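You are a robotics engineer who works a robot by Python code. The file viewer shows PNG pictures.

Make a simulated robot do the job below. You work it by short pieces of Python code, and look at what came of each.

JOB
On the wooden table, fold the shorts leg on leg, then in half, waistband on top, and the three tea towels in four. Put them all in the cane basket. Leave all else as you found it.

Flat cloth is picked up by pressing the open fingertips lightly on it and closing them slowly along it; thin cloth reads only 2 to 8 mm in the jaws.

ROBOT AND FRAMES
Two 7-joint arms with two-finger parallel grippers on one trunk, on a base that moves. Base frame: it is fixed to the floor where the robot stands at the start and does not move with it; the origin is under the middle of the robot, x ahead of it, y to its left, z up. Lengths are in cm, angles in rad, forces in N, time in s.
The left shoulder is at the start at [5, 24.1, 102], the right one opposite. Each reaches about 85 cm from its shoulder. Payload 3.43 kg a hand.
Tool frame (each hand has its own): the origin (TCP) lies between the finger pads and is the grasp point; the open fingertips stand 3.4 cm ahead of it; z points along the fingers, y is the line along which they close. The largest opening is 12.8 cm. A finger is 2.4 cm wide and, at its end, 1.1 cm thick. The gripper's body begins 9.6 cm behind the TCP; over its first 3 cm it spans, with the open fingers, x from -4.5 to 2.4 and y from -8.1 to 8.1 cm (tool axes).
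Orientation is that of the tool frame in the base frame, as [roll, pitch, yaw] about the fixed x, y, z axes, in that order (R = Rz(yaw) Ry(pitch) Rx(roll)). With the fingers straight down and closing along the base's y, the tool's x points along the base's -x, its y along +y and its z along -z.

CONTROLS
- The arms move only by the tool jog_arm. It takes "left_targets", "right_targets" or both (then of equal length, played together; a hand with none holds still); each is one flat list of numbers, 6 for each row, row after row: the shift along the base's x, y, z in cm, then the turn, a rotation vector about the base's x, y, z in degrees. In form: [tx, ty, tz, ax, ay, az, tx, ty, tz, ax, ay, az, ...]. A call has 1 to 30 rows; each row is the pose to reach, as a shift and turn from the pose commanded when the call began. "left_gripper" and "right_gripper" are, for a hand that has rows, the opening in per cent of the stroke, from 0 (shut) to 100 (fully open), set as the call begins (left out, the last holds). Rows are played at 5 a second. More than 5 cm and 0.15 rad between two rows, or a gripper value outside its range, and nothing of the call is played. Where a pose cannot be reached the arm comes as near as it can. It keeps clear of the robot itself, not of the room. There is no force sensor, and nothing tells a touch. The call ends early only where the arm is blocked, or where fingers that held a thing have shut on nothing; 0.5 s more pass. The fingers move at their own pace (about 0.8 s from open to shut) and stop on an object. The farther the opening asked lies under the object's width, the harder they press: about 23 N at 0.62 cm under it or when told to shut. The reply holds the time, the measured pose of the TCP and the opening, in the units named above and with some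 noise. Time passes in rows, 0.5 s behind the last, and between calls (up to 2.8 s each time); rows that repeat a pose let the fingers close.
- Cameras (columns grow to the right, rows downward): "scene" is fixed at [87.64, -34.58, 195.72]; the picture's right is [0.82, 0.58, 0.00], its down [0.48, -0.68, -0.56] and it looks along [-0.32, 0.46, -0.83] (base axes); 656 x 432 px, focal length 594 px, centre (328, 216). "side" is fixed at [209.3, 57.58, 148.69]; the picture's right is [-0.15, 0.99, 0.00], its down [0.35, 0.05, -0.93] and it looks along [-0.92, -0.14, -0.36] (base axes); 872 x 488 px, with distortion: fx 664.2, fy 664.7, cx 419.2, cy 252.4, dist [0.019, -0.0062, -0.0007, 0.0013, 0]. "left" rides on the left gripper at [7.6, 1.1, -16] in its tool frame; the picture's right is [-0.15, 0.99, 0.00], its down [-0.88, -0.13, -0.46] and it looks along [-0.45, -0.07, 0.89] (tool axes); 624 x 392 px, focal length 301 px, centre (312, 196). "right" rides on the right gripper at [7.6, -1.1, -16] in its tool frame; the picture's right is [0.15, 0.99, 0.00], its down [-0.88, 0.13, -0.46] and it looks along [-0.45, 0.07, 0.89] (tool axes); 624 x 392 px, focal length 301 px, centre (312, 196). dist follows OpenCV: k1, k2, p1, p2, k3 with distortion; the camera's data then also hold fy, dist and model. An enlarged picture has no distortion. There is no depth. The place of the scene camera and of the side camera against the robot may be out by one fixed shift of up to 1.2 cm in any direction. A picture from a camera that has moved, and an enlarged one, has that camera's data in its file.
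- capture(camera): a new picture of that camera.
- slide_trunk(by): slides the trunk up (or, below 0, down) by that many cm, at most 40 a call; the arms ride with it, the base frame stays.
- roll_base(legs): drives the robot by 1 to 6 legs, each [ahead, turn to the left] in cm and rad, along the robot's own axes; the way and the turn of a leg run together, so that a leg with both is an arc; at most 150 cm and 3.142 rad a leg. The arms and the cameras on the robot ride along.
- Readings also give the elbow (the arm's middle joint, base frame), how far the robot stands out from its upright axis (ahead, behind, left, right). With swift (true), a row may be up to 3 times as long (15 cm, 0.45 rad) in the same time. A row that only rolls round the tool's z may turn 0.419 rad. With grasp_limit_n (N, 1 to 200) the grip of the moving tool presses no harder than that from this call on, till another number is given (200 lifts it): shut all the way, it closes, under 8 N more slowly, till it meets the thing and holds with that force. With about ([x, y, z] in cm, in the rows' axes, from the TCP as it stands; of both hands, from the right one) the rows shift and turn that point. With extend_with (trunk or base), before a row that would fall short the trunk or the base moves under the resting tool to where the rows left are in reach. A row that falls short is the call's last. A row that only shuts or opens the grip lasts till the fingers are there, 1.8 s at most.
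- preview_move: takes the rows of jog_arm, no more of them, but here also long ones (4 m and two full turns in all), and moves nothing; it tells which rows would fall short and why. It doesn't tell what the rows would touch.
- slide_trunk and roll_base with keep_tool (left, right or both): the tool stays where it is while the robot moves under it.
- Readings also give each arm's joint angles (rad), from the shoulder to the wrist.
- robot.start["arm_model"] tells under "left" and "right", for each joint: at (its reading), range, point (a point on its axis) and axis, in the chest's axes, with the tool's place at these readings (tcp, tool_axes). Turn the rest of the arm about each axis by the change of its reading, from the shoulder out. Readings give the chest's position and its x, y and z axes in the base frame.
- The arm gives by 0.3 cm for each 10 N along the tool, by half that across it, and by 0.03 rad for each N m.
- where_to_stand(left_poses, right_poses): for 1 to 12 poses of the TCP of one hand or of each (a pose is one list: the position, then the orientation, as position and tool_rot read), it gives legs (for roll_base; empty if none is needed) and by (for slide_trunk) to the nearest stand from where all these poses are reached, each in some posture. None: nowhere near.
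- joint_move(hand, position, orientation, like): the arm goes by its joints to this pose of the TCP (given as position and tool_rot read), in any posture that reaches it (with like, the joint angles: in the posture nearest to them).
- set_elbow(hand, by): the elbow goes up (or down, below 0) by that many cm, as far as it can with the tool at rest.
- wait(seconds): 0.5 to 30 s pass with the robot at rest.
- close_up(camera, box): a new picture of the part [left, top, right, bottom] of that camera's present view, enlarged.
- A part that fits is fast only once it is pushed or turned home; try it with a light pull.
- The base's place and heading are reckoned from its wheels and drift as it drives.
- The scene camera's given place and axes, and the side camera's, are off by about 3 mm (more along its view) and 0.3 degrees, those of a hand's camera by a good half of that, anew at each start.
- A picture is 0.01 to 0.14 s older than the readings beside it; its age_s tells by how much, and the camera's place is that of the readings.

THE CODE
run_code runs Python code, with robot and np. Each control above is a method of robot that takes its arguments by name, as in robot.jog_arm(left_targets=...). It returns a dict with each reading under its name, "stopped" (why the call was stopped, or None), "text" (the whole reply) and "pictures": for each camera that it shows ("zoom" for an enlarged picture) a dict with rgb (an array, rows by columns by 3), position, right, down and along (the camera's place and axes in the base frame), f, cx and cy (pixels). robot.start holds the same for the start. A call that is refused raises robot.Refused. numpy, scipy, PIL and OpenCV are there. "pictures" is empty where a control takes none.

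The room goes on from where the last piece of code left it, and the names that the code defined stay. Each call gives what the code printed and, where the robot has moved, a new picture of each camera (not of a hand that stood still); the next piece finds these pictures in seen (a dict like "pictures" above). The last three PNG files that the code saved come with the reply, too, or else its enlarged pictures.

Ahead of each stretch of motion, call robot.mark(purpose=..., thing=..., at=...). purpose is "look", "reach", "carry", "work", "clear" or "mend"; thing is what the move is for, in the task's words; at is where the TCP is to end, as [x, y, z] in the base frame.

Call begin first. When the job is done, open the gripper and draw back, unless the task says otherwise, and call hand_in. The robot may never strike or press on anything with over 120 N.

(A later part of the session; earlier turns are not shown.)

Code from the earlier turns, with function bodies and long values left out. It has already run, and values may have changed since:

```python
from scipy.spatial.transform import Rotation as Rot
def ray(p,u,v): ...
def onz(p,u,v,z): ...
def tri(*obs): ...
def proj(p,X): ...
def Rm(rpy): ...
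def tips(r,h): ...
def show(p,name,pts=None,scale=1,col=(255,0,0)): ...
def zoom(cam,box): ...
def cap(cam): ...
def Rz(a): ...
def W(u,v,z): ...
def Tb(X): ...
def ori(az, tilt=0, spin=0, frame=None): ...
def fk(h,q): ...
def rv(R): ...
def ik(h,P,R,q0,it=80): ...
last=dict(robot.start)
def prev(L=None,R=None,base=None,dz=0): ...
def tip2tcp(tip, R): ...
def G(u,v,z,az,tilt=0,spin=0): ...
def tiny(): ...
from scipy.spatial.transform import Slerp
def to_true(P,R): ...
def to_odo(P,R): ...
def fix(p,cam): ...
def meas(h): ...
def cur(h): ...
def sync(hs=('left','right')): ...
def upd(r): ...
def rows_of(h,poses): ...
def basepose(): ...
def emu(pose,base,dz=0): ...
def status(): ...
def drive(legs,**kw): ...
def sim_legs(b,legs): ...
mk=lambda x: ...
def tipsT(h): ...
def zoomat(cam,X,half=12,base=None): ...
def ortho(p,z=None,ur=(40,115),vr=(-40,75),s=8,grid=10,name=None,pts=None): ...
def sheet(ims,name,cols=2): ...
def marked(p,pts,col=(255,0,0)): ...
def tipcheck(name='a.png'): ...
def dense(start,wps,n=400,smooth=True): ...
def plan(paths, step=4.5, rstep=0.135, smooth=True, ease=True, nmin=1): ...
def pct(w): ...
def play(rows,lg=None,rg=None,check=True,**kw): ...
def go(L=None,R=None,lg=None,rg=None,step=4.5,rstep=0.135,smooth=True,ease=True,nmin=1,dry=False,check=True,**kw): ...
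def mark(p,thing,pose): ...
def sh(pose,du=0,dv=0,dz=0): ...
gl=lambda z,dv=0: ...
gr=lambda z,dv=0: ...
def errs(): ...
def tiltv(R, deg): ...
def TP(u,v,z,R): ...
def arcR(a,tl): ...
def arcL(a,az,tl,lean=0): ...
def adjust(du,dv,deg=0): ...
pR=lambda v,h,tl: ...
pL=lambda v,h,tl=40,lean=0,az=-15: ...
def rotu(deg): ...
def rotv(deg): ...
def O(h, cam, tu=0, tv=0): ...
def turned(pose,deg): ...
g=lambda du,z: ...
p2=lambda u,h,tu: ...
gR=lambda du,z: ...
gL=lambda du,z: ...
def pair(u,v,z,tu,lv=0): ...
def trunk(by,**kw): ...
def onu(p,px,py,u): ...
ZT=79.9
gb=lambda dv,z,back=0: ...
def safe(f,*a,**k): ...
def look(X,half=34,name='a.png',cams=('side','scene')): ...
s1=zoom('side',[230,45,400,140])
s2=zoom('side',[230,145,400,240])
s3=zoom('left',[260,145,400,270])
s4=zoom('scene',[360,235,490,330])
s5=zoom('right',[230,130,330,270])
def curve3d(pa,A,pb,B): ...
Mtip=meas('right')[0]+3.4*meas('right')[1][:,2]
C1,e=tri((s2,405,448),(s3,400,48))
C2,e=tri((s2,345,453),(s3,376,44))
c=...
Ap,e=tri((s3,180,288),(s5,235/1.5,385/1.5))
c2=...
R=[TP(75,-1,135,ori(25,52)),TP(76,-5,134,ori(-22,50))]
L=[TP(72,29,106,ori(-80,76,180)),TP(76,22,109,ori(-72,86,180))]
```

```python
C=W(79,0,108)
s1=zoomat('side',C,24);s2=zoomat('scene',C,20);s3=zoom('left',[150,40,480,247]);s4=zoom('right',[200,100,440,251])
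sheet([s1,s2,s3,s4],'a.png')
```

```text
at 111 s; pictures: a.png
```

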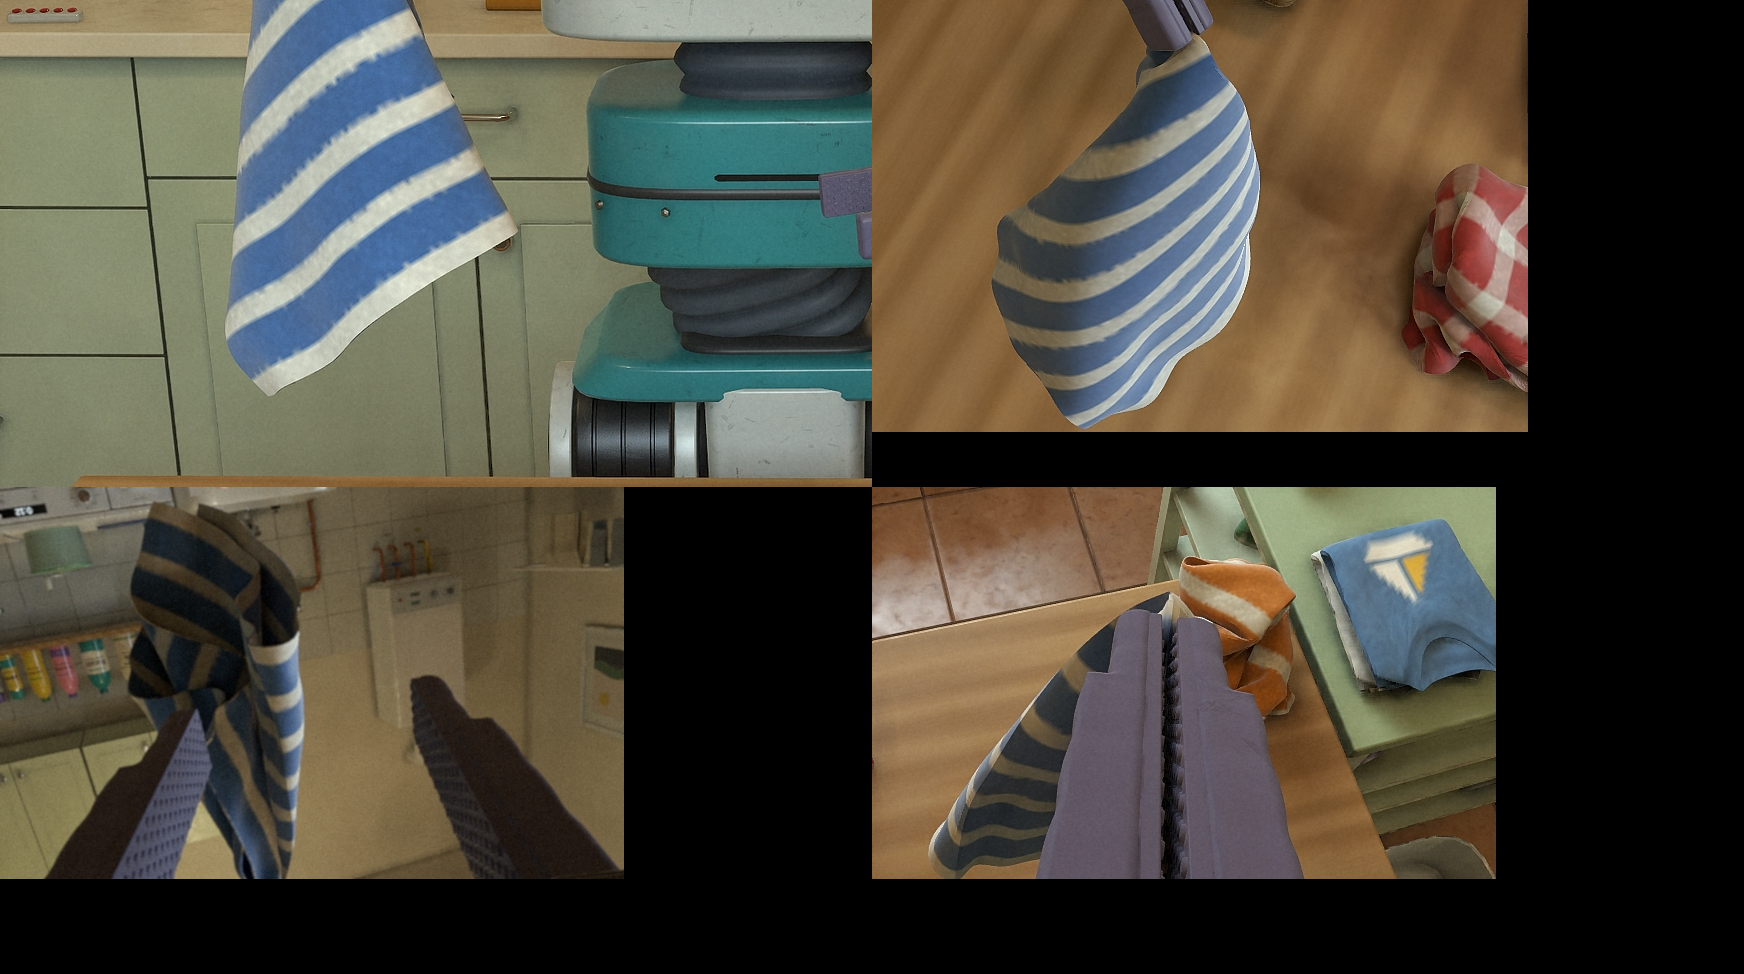

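```python
Mtip=meas('right')[0]+3.4*meas('right')[1][:,2];print('grip',Tb(Mtip))
s3=zoom('left',[200,35,340,150]);s1=zoomat('side',W(80,-2,106),14);s4=zoom('right',[205,190,305,270])
sheet([s1,s3,s4],'a.png')
```

```text
grip [ 75.98  -5.   134.04]
at 111 s; pictures: a.png
```

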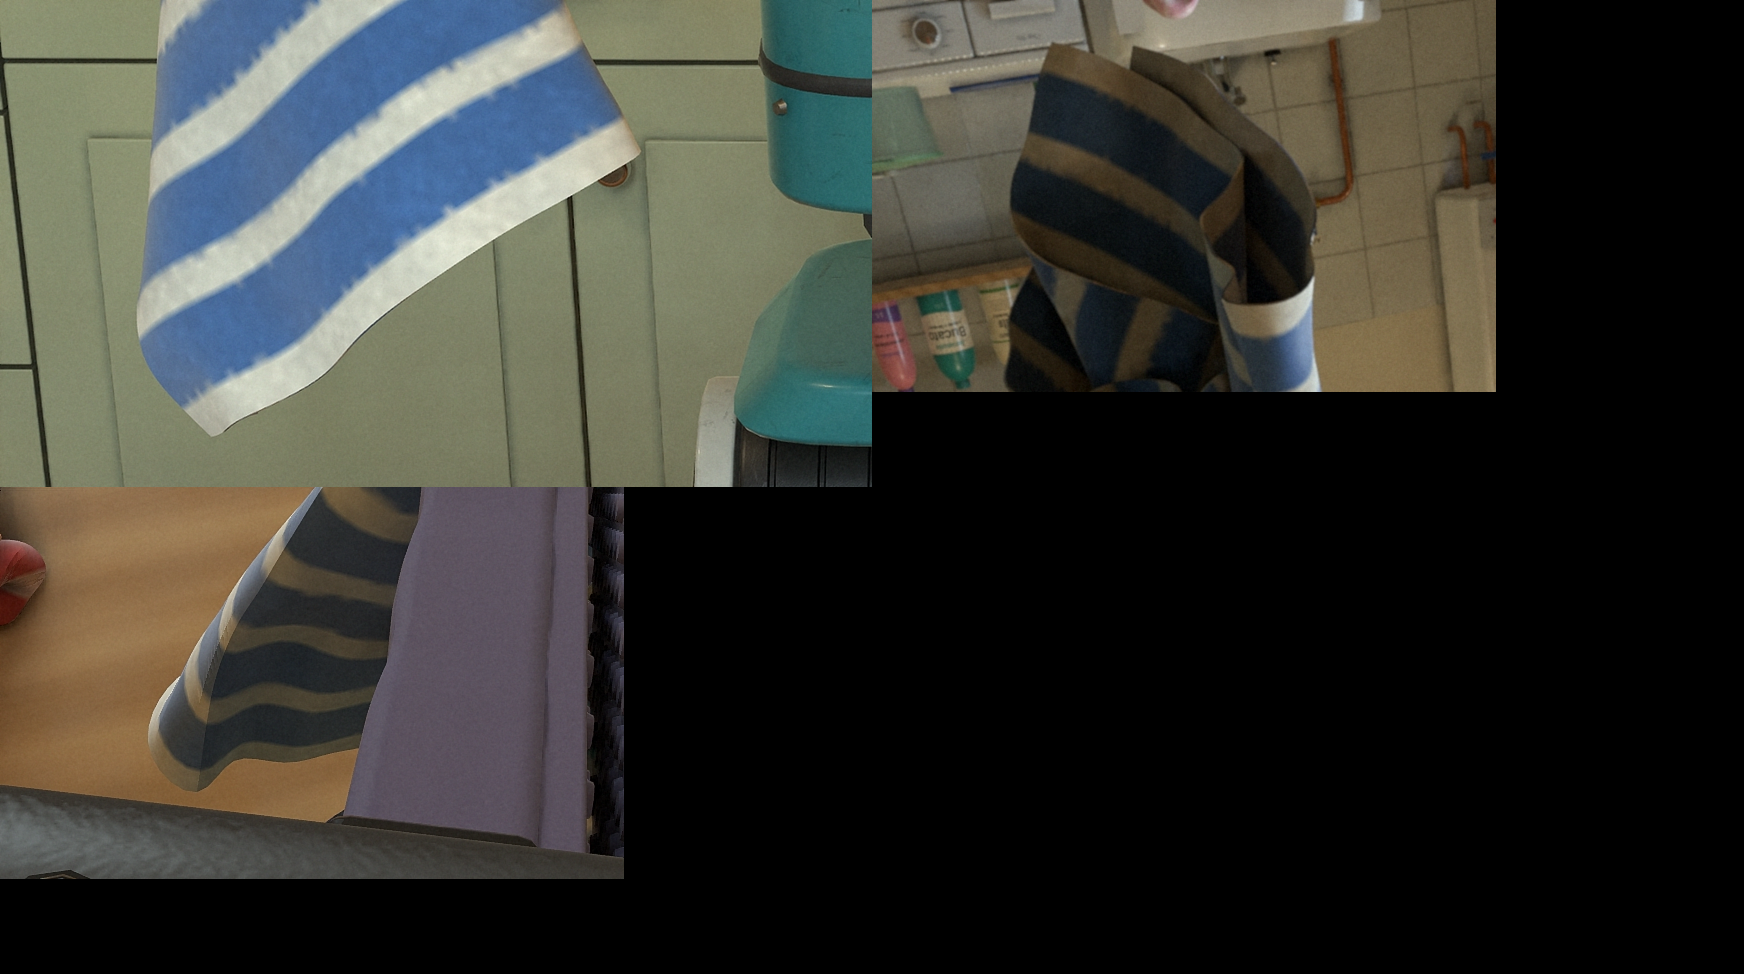

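```python
hem=[(214,436),(260,410),(320,378),(375,322),(450,268),(520,225),(580,192),(620,168),(640,153)]
cf=curve3d(s3,[(262,46),(310,63),(365,110),(410,150),(440,200),(438,250),(438,282),(420,298),(395,303),(370,304),(352,300)],s1,hem)
print(cf,np.cumsum(np.linalg.norm(np.diff(cf[:,:3],axis=0),axis=1)))
print(tri((s3,352,300),(s4,200,303)),Tb(tri((s3,352,300),(s4,200,303))[0]))
cr=curve3d(s3,[(352,300),(360,268),(340,250),(330,215),(350,185),(370,160)],s4,[(200,303),(218,285),(240,271),(290,276),(360,260)]);print(cr)
print(Tb(tri((s3,178,44),(s1,214,436))[0]))
```

```text
[[ 78.32 -10.42  98.74   0.1 ]
 [ 80.18  -9.45  99.72   0.  ]
 [ 81.51  -5.79 102.06   0.02]
 [ 82.76  -4.03 103.9    0.  ]
 [ 83.02  -1.45 105.92   0.  ]
 [ 81.84   1.43 107.51   0.  ]
 [ 81.14   3.31 108.43   0.  ]
 [ 80.17   4.09 108.75   0.  ]
 [ 79.17   4.26 108.72   0.  ]
 [ 78.27   4.23 108.57   0.02]
 [ 77.67   4.07 108.34   0.  ]] [ 2.32  6.86  9.69 12.98 16.48 18.68 19.97 20.98 21.89 22.55]
(array([ 76.71,  13.53, 108.45]), [0.03, 0.03]) [ 77.82   3.4  108.45]
[[ 78.15   1.43 108.74   0.  ]
 [ 78.35   3.11 107.42   0.  ]
 [ 78.29   0.03 106.98   0.  ]
 [ 78.48  -1.43 105.75   0.14]
 [ 78.95   0.98 104.64   0.  ]
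 [ 79.39   3.13 103.84   0.  ]]
[ 74.85 -11.45  97.8 ]
at 111 s; pictures: none, as the robot has not moved
```

```python
def along(pose,d): return pose[0]+d*pose[1][:,2],pose[1]
gL_=TP(80.3,1.2,109.4,ori(-61,88,180))
L=[along(gL_,-9),gL_]
mark('reach','blue tea towel',gL_)
go(L,lg=8,step=3.5);status()
sheet([zoomat('side',W(80,2,108),14),zoom('left',[170,50,470,238]),zoom('right',[170,160,330,260]),zoomat('scene',W(80,2,109),12)],'a.png')
```

```text
left tcp(uvz) [ 78.6    4.15 109.49] err [-0.05 -0.02 -0.03] rot err 0.006 w 8.02 q [ 1.49  0.46 -1.71  1.68  2.24  0.18 -0.75] elbow [ 54.46  51.59 115.3 ]
right tcp(uvz) [ 73.58  -4.01 136.2 ] err [-0.    0.02  0.01] rot err 0.002 w 0.23 q [ 2.68  0.5  -1.92  1.6  -1.49  1.64  1.33] elbow [ 42.43 -22.25 142.9 ]
base [22.66 13.9   2.48] chest z 117.93 t 112.7 stopped None
at 113 s; pictures: scene, left, side, a.png
```

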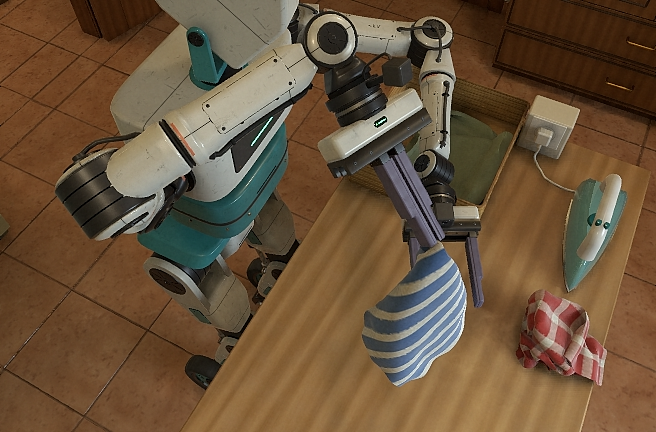

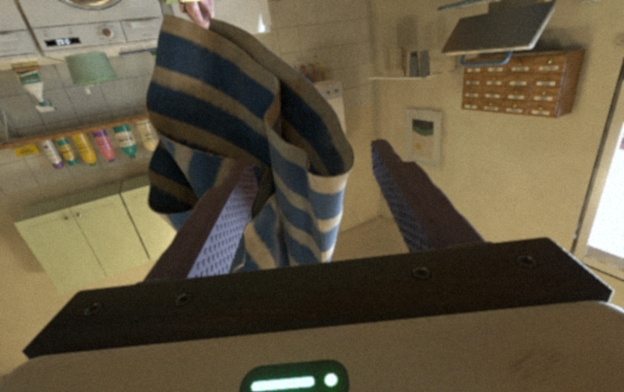

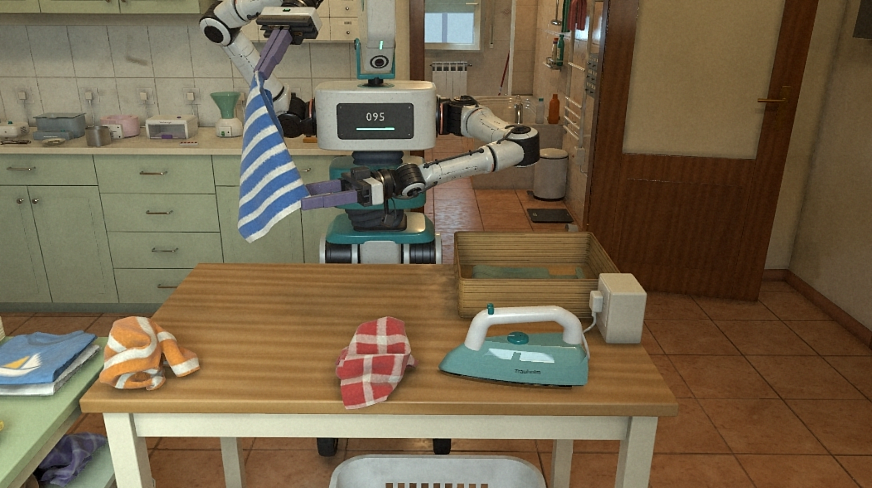

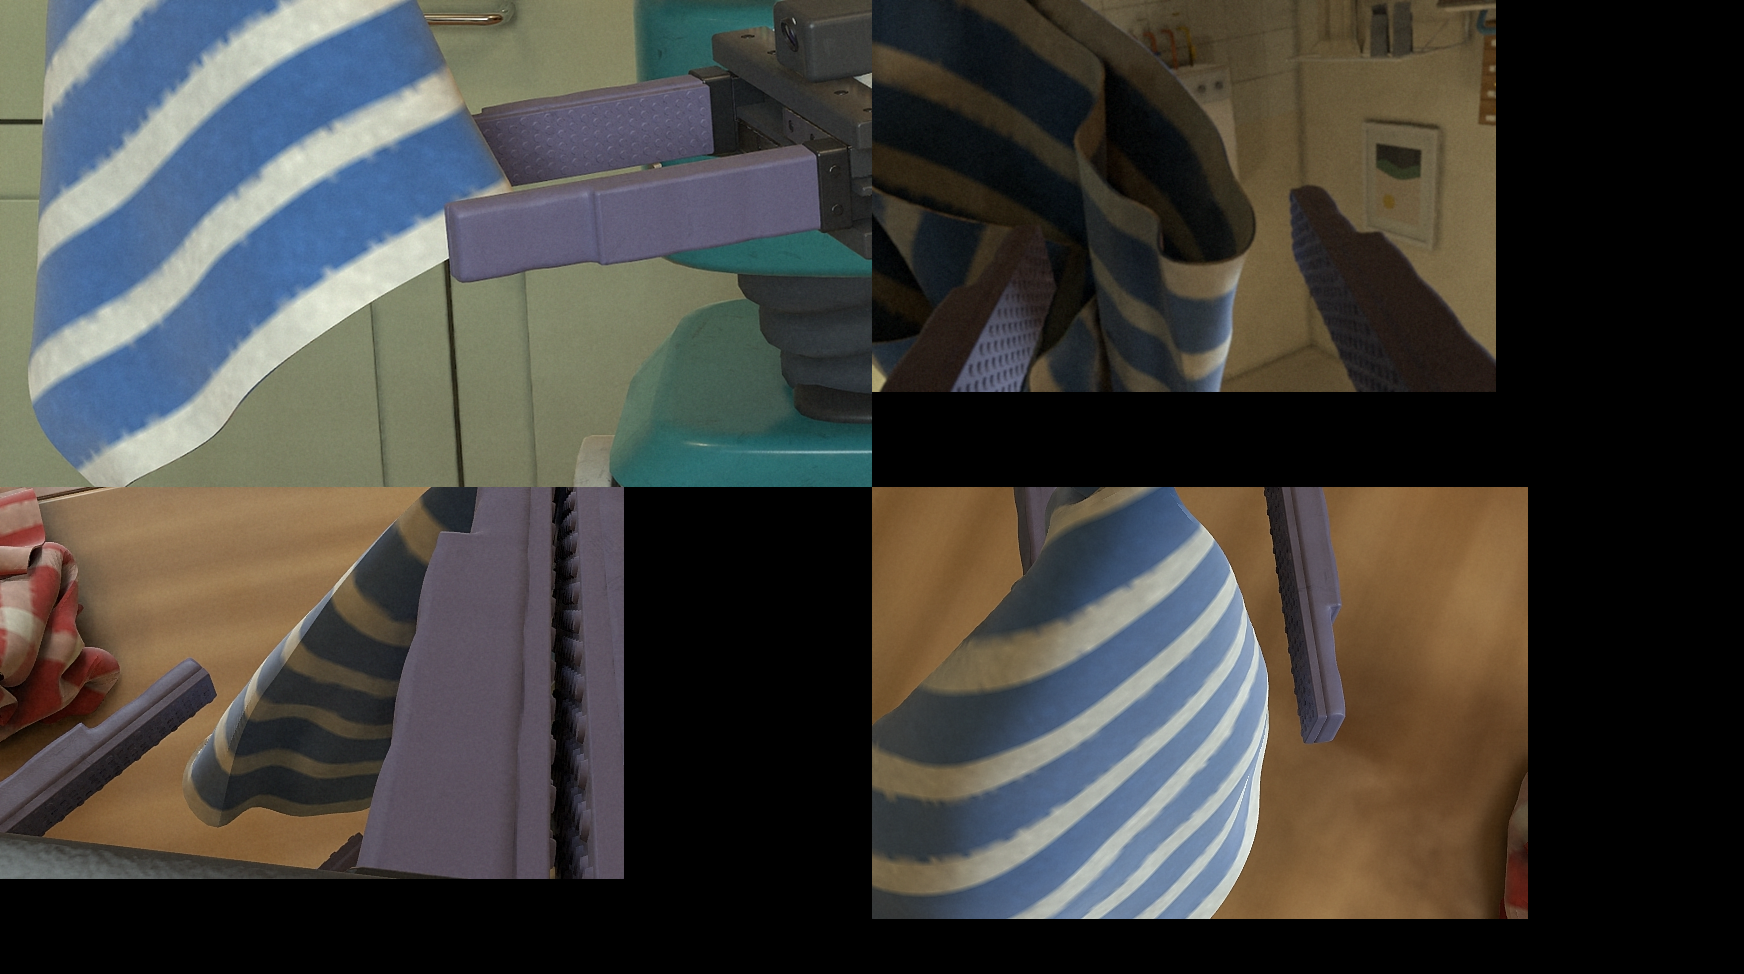

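```python
mark('work','blue tea towel',gL_)
safe(go,[along(gL_,0.6)],lg=0,nmin=5);status()
sheet([zoomat('side',W(78,0,115),30),cap('left'),cap('right'),zoomat('scene',W(78,0,112),20)],'a.png')
```

```text
left tcp(uvz) [ 78.94   3.69 109.51] err [-0.01  0.04  0.01] rot err 0.005 w 0.31 q [ 1.49  0.44 -1.71  1.66  2.24  0.18 -0.74] elbow [ 54.69  51.06 115.3 ]
right tcp(uvz) [ 73.57  -4.   136.19] err [-0.01  0.02  0.  ] rot err 0.002 w 0.23 q [ 2.68  0.5  -1.92  1.6  -1.49  1.64  1.33] elbow [ 42.43 -22.25 142.9 ]
base [22.66 13.9   2.48] chest z 117.94 t 114.3 stopped None
at 115 s; pictures: scene, left, side, a.png
```

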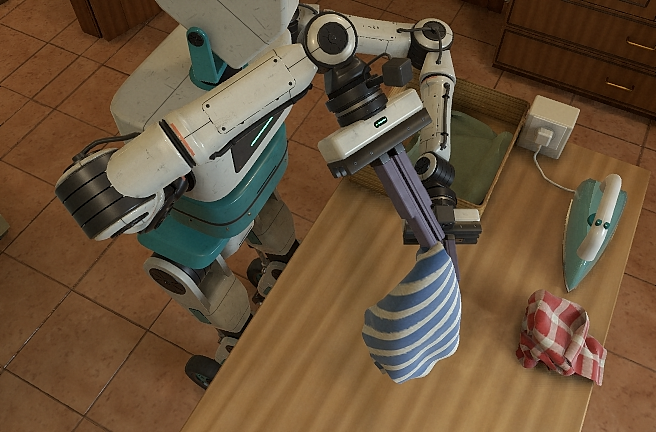

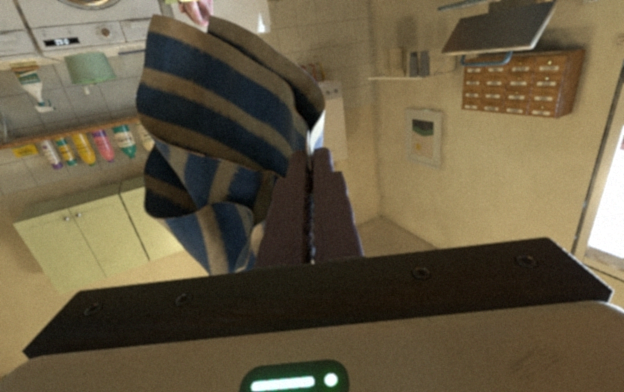

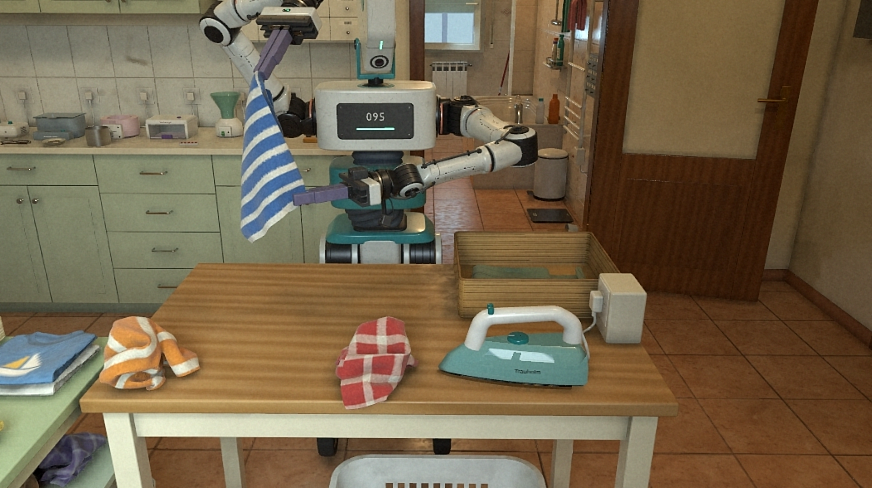

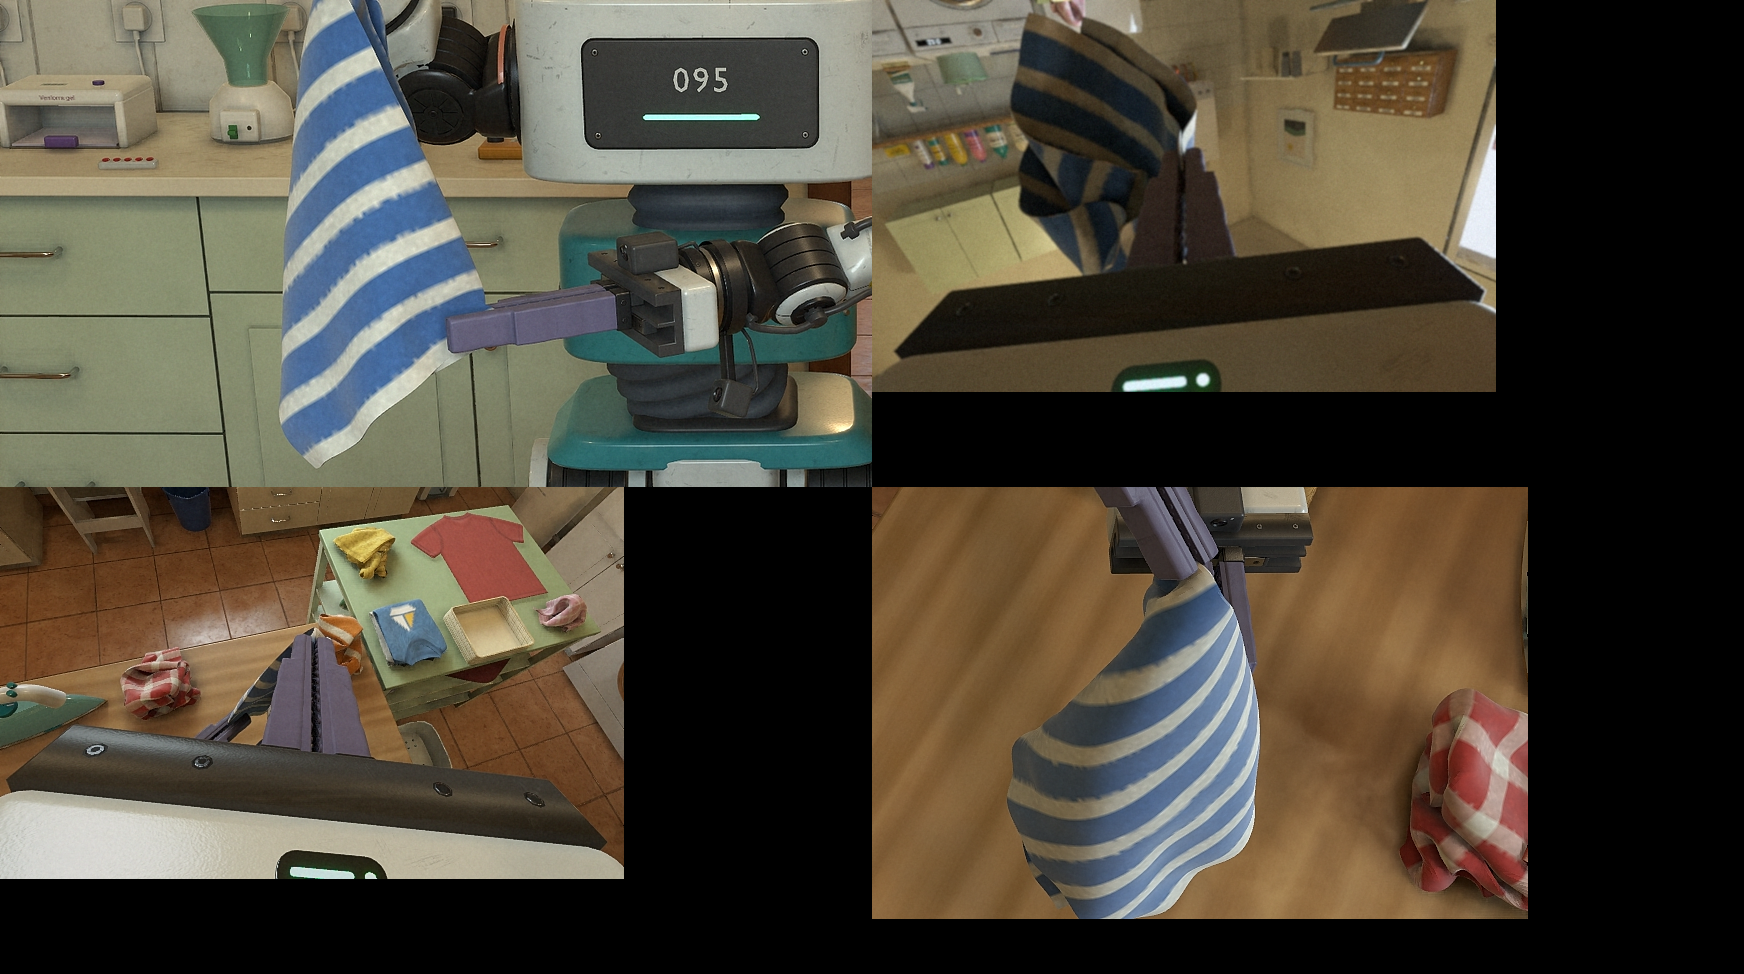

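```python
def tip(h):
    P,R=cur(h);return Tb(P+3.4*R[:,2])
def slerp(R0,R1,s): return Slerp([0,1],Rot.from_matrix([R0,R1]))(s).as_matrix()
def swing(tl,tr,RL,RR,n=5,slack=0.6):
    # both tips to tl, tr (table axes), the line between them turning at even length
    l0,r0=tip('left'),tip('right');tl,tr=np.array(tl,float),np.array(tr,float)
    d0,d1=l0-r0,tl-tr;n0,n1=np.linalg.norm(d0),np.linalg.norm(d1);w=np.cross(d0,d1);a=np.arctan2(np.linalg.norm(w),d0@d1);w=w/(np.linalg.norm(w)+1e-9)
    L=[];R=[]
    for s in np.linspace(0,1,n+1)[1:]:
        d=Rot.from_rotvec(w*a*s).apply(d0/n0)*((1-s)*n0+s*n1-slack*np.sin(np.pi*s));m=(1-s)*(l0+r0)/2+s*(tl+tr)/2
        L.append(TP(*(m+d/2),slerp(cur('left')[1],RL,s)));R.append(TP(*(m-d/2),slerp(cur('right')[1],RR,s)))
    return L,R
print(np.linalg.norm(tip('left')-tip('right')))
L,R=swing((78,24.4,108),(78,-1,108),ori(-90,28,180),ori(90,42,0))
print(go(L,R,dry=True))
mark('work','blue tea towel',L[-1])
go(L,R);status()
sheet([zoomat('side',W(78,12,98),28),zoomat('scene',W(78,12,98),24)],'a.png')
```

```text
25.68028660736983
(16, 'every row is in reach')
left tcp(uvz) [ 77.97  26.   110.99] err [-0.03 -0.   -0.01] rot err 0.005 w 0.31 q [ 1.94  0.48 -1.77  1.15  2.28 -1.41 -0.98] elbow [ 52.43  52.28 127.8 ]
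right tcp(uvz) [ 77.98  -3.22 110.54] err [-0.02  0.06  0.01] rot err 0.004 w 0.23 q [ 1.86  0.86 -1.71  1.29 -0.76  1.36 -1.12] elbow [ 50.7  -30.98 123.9 ]
base [22.66 13.89  2.48] chest z 118.0 t 119.1 stopped None
at 119 s; pictures: scene, right, left, side, a.png
```

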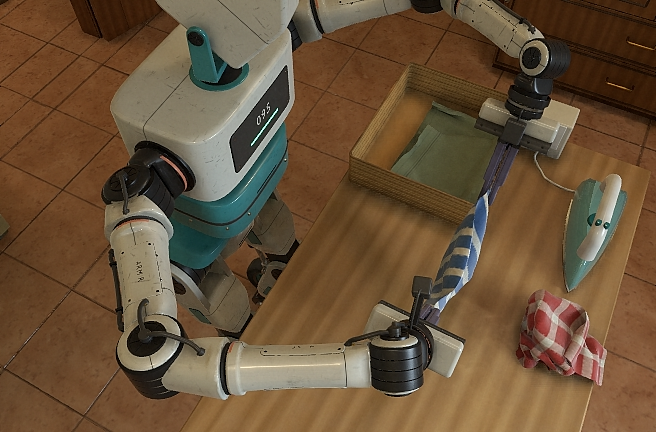

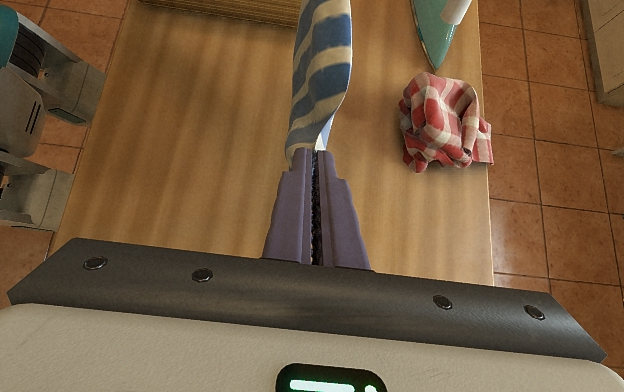

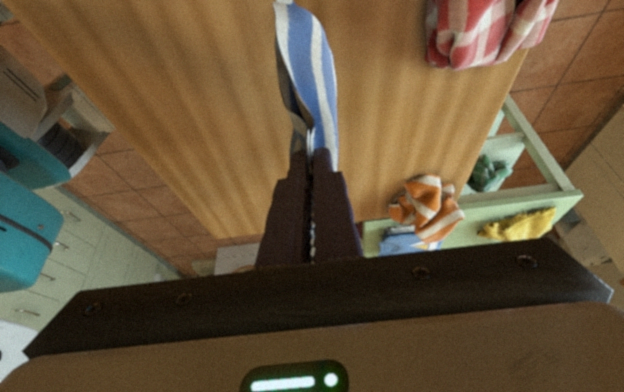

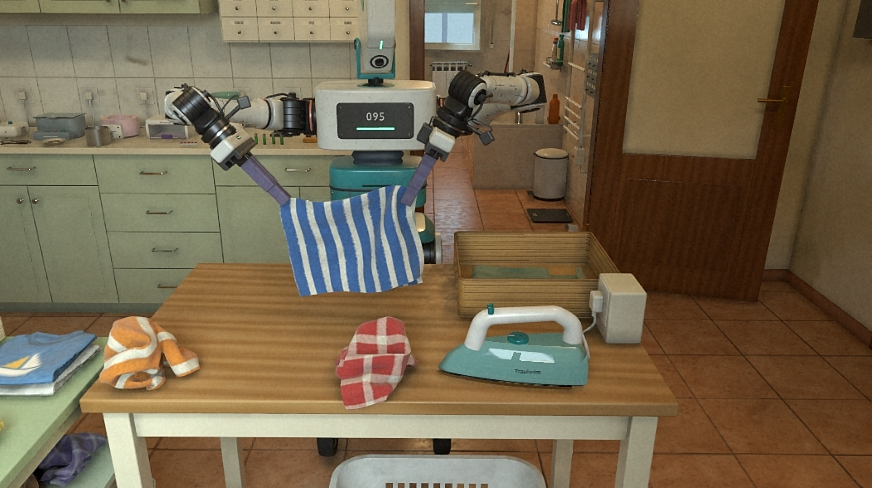

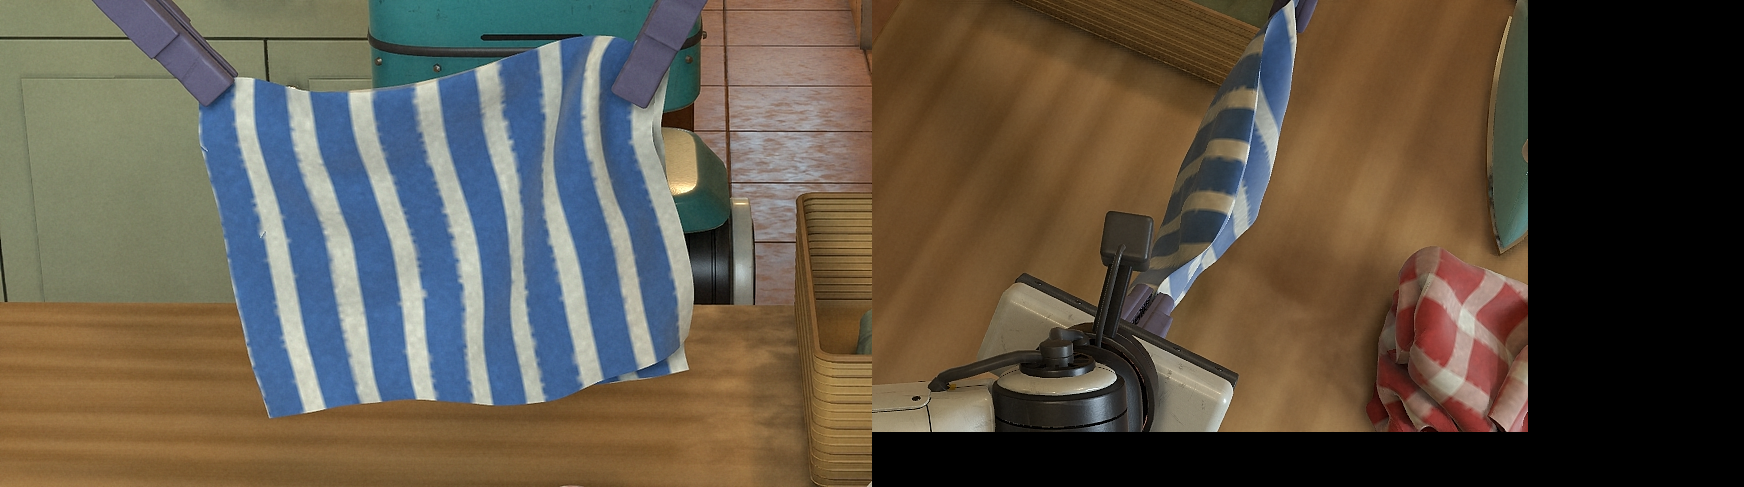

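```python
def hl(u,z,rot,v=24.8,tl=24): return TP(u,v,z,rotv(rot)@ori(-90,tl,180))
def hr(u,z,rot,v=-1.2,tl=38): return TP(u,v,z,rotv(rot)@ori(90,tl,0))
L=[hl(78,100.3,0),hl(75.8,96.4,4),hl(67,87.7,18),hl(61.5,82.8,28),hl(59.0,81.5,32)]
R=[hr(78,102.5,0),hr(75.7,98.5,4),hr(66.5,89.3,18),hr(60,83.3,28),hr(57.2,81.6,32)]
print(go(L,R,dry=True,step=3.2))
mark('work','blue tea towel',L[-1])
go(L,R,step=3.2);status()
s_=zoom('scene',[250,180,560,432])
ortho(s_,z=80.4,ur=(48,90),vr=(-12,36),s=16,grid=5,name='o1.png')
show(zoomat('side',W(68,12,82),24),'a.png')
```

```text
(14, 'every row is in reach')
left tcp(uvz) [57.33 26.19 84.14] err [-0.02  0.01  0.01] rot err 0.002 w 0.31 q [ 1.41  0.95 -2.12  2.43  0.28 -0.87  0.23] elbow [ 44.21  63.53 113.7 ]
right tcp(uvz) [55.78 -3.25 83.92] err [-0.    0.05  0.05] rot err 0.004 w 0.23 q [ 1.17  1.49 -2.01  2.38 -2.75  0.26 -0.21] elbow [ 33.85 -40.34 115.4 ]
base [22.66 13.9   2.48] chest z 117.89 t 123.3 stopped None
at 123 s; pictures: scene, right, left, side, o1.png, a.png
```

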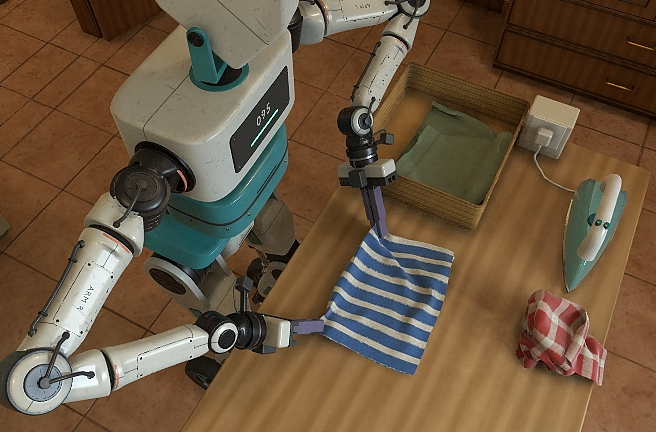

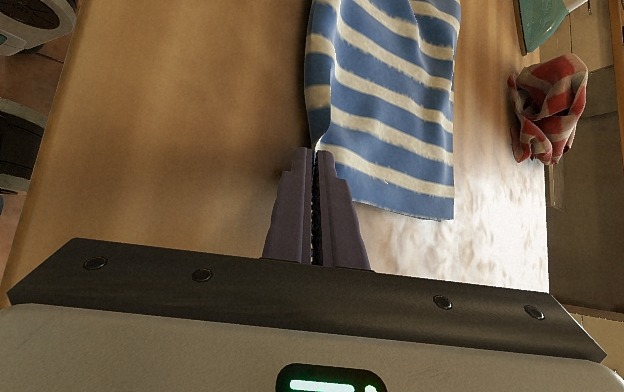

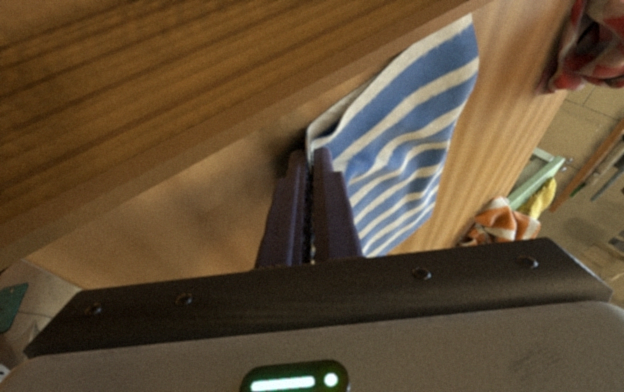

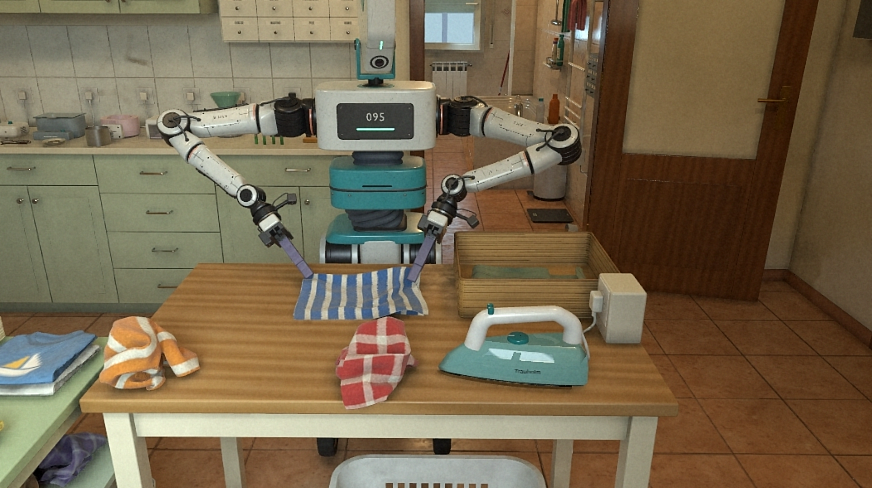

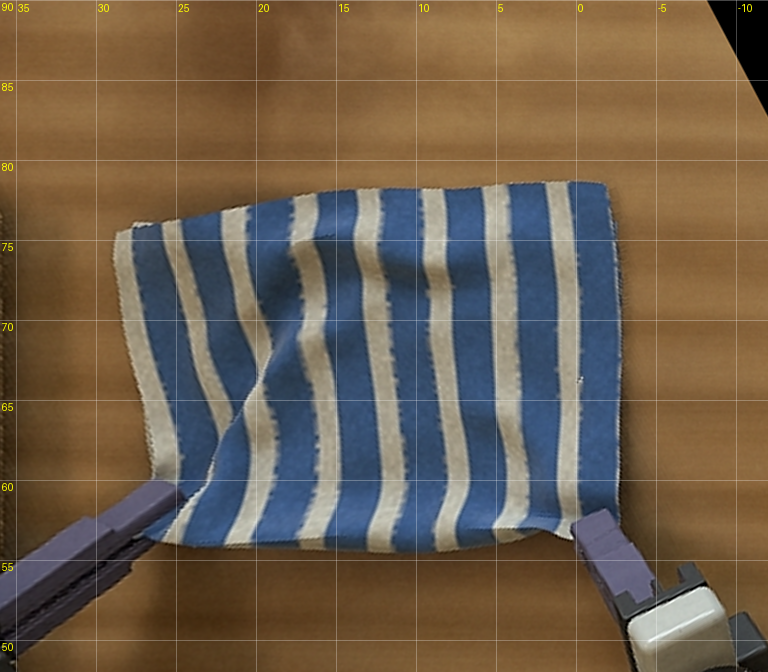

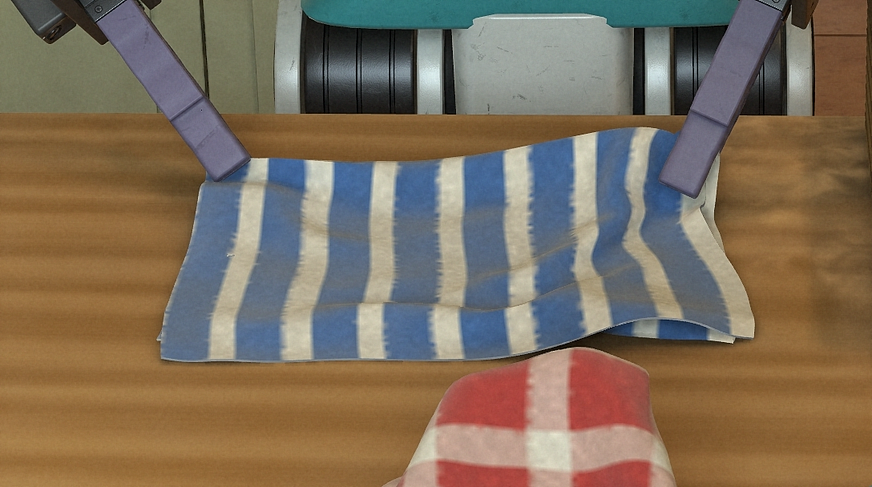

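```python
OBS={'basket right':((44.7,77.9),(35.8,36.8),(79,90)),'basket left':((44.7,77.9),(72.2,73.2),(79,90)),'basket near':((44.7,45.7),(35.8,73.2),(79,90)),'basket far':((76.9,77.9),(35.8,73.2),(79,90)),
     'iron':((95,109),(30,62),(79,96)),'socket':((78,91),(63,76),(79,93))}
def handpts(h,P,R,w):
    pts=[];s=1 if h=='left' else -1
    for z in(-9.6,-12,-14.6):
        for y in np.linspace(-8.1,8.1,7):
            for x in(-2.6,2.6): pts.append((x,y,z))
    for y in(-2,2):
        for z in(-9.4,-13): pts.append((-4.7,y,z))
    for x in(5.4,9.8):
        for y in(-2.2,2.2):
            for z in(-13.8,-18.2): pts.append((x,y+1.1*s,z))
    for z in(-17,-21,-25):
        for a in np.arange(8)*np.pi/4: pts.append((4.8*np.cos(a),4.8*np.sin(a),z))
    nb=len(pts)
    for z in(3.4,0,-3,-6):
        for sy in(1,-1):
            for x in(-1.2,1.2): pts.append((x,sy*(w/2+1.1),z))
    return Tb(P+np.array(pts)@R.T),nb
def clearance(rows,ws):
    best={}
    for h,ps in rows.items():
        for i,(P,R) in enumerate(ps):
            X,nb=handpts(h,P,R,ws[h]);d={'table(body)':(X[:nb,2]-ZT).min(),'table(fingers)':(X[nb:,2]-ZT).min()+1.5}
            for k,b in OBS.items():
                b=np.array(b);d[k]=np.linalg.norm(np.maximum(0,np.maximum(b[:,0]-X,X-b[:,1])),axis=1).min()
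            for k,v in d.items():
                if v<best.get((h,k),(99,))[0]: best[(h,k)]=(round(float(v),1),i)
    return {k:v for k,v in best.items() if v[0]<2.0 and not(k[1]=='table(fingers)' and v[0]>0.9)}
_go=go
def go(L=None,R=None,lg=None,rg=None,dry=False,force=False,**kw):
    paths={h:p for h,p in(('left',L),('right',R)) if p}
    rows=plan(paths,kw.get('step',4.5),kw.get('rstep',0.135),kw.get('smooth',True),kw.get('ease',True),kw.get('nmin',1))
    c=clearance(rows,{'left':last['left_width'] if lg is None else lg,'right':last['right_width'] if rg is None else rg})
    if c: print('clearance',c)
    if not dry and not force and any(v[0]<0.7 for v in c.values()): raise RuntimeError('too near: '+str(c))
    return _go(L,R,lg=lg,rg=rg,dry=dry,**kw)
print(clearance({'left':[cur('left')]},{'left':0.3}))
L0,R0=hl(58.6,82.3,31),hr(56.8,82.4,31)
L=[hl(56.5,85,24,v=25.8),TP(64,24,93,rotv(12)@ori(-50,10,180))];R=[hr(54.5,85,26,v=-3),TP(55,-3,93,rotv(10)@ori(125,12,0))]
print(go([L0]+L,[R0]+R,dry=True,lg=3,rg=3))
mark('clear','blue tea towel',L[-1])
go([L0],[R0],lg=2.6,rg=2.6,nmin=2)
go(L,R);status()
s_=zoom('scene',[250,180,560,432])
ortho(s_,z=80.4,ur=(48,90),vr=(-12,36),s=16,grid=5,name='o1.png')
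show(zoomat('side',W(68,12,82),24),'a.png')
```

```text
{('left', 'basket right'): (1.5, 0), ('left', 'basket near'): (1.5, 0)}
(9, 'left hand would fall short: row 2, 3, 4, 5, 6 (row 2: joint 4 at its end (1 is at the shoulder); short by 0.9 cm and 0.035 rad; another posture of the arm reaches the last pose; with extend_with the robot looks for a place from which the rows are in reach)\nright hand would fall short: row 3, 4, 5, 6, 7 (row 3: joint 4 at its end (1 is at the shoulder); short by 1.0 cm and 0.052 rad; another posture of the arm reaches the last pose; with extend_with the robot looks for a place from which the rows are in reach)')
clearance {('left', 'basket right'): (1.7, 0), ('left', 'basket near'): (1.7, 0)}
Traceback (most recent call last):
  File "code59", line 44, in <module>
    go(L,R);status()
    ~~^^^^^
  File "code59", line 37, in go
    return _go(L,R,lg=lg,rg=rg,dry=dry,**kw)
  File "code13", line 49, in go
    return play(rows,lg,rg,check,**kw)
  File "code13", line 33, in play
    if 'every row is in reach' not in t: raise RuntimeError('preview: '+t)
                                         ^^^^^^^^^^^^^^^^^^^^^^^^^^^^^^^^^
RuntimeError: preview: left hand would fall short: row 2, 3, 4, 5, 6 (row 2: joint 4 at its end (1 is at the shoulder); short by 1.3 cm and 0.052 rad; another posture of the arm reaches the last pose; with extend_with the robot looks for a place from which the rows are in reach)
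right hand would fall short: row 3, 4, 5, 6, 7 (row 3: joint 4 at its end (1 is at the shoulder); short by 1.1 cm and 0.052 rad; another posture of the arm reaches the last pose; with extend_with the robot looks for a place from which the rows are in reach)
at 124 s; pictures: scene, right, left, side
```

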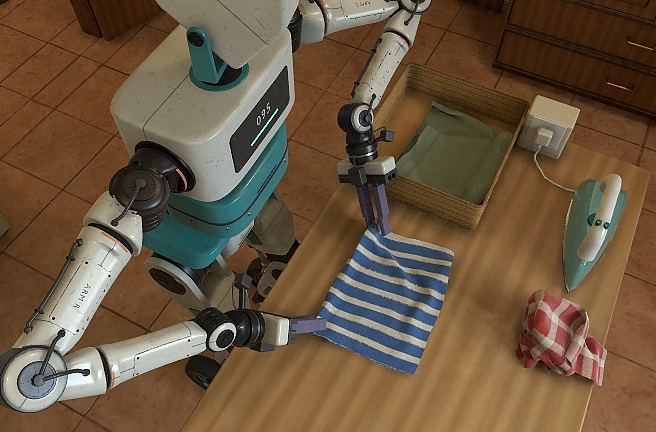

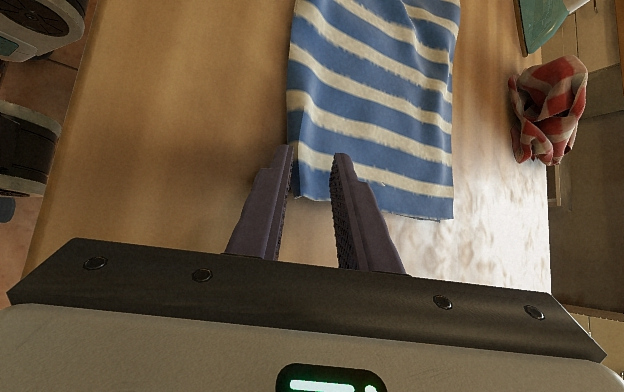

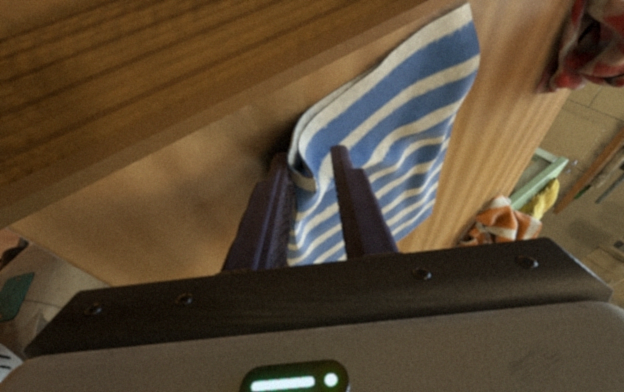

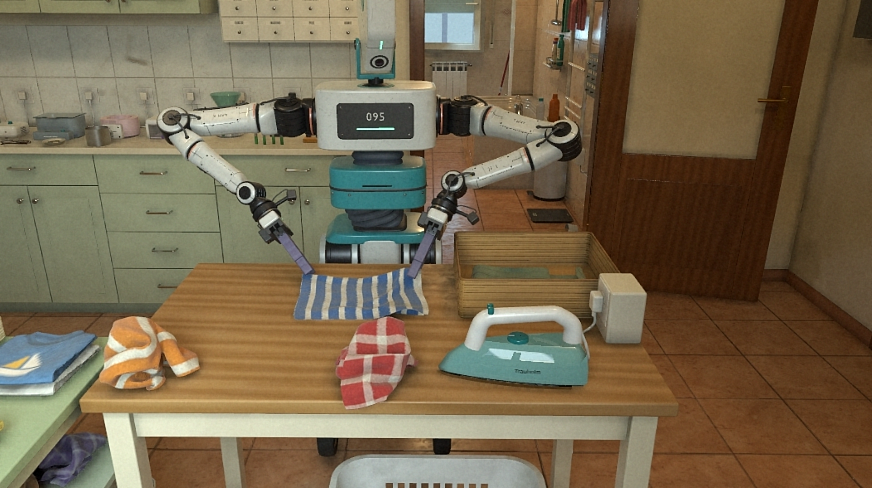

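```python
s_=zoom('scene',[250,180,560,432])
ortho(s_,z=80.4,ur=(48,90),vr=(-12,36),s=16,grid=5,name='o1.png')
show(zoomat('side',W(68,12,82),24),'a.png')
F=lambda u,v,z,t=18:G(u,v,z,0,t,180)
for vs,ve in((-1,22),(26,3)):
    L=[hl(57.5,86,17,v=25.5),TP(66,(25+vs)/2,91,rotv(10)@ori(-45,10,180)),F(76,vs,85,20),F(76,vs,ZT,20),F(76,12,92,20),F(76,ve,ZT+1,20)]
    R=[hr(55.5,86,17,v=-2,tl=32),TP(56,(vs-2)/2,91,rotv(8)@ori(135,10,0)),F(59,vs,85,12),F(59,vs,ZT,12),F(59,12,92,12),F(59,ve,ZT+1,12)]
    print(vs,go(L,R,dry=True,lg=5,rg=5))
```

```text
-1 (25, "left hand would fall short: row 15, 16, 17 (row 15: the arm would meet the robot's body; short by 1.9 cm and 0.122 rad; another posture of the arm reaches the last pose; with extend_with the robot looks for a place from which the rows are in reach)")
26 (25, 'every row is in reach')
at 124 s; pictures: scene, side, o1.png, a.png
```

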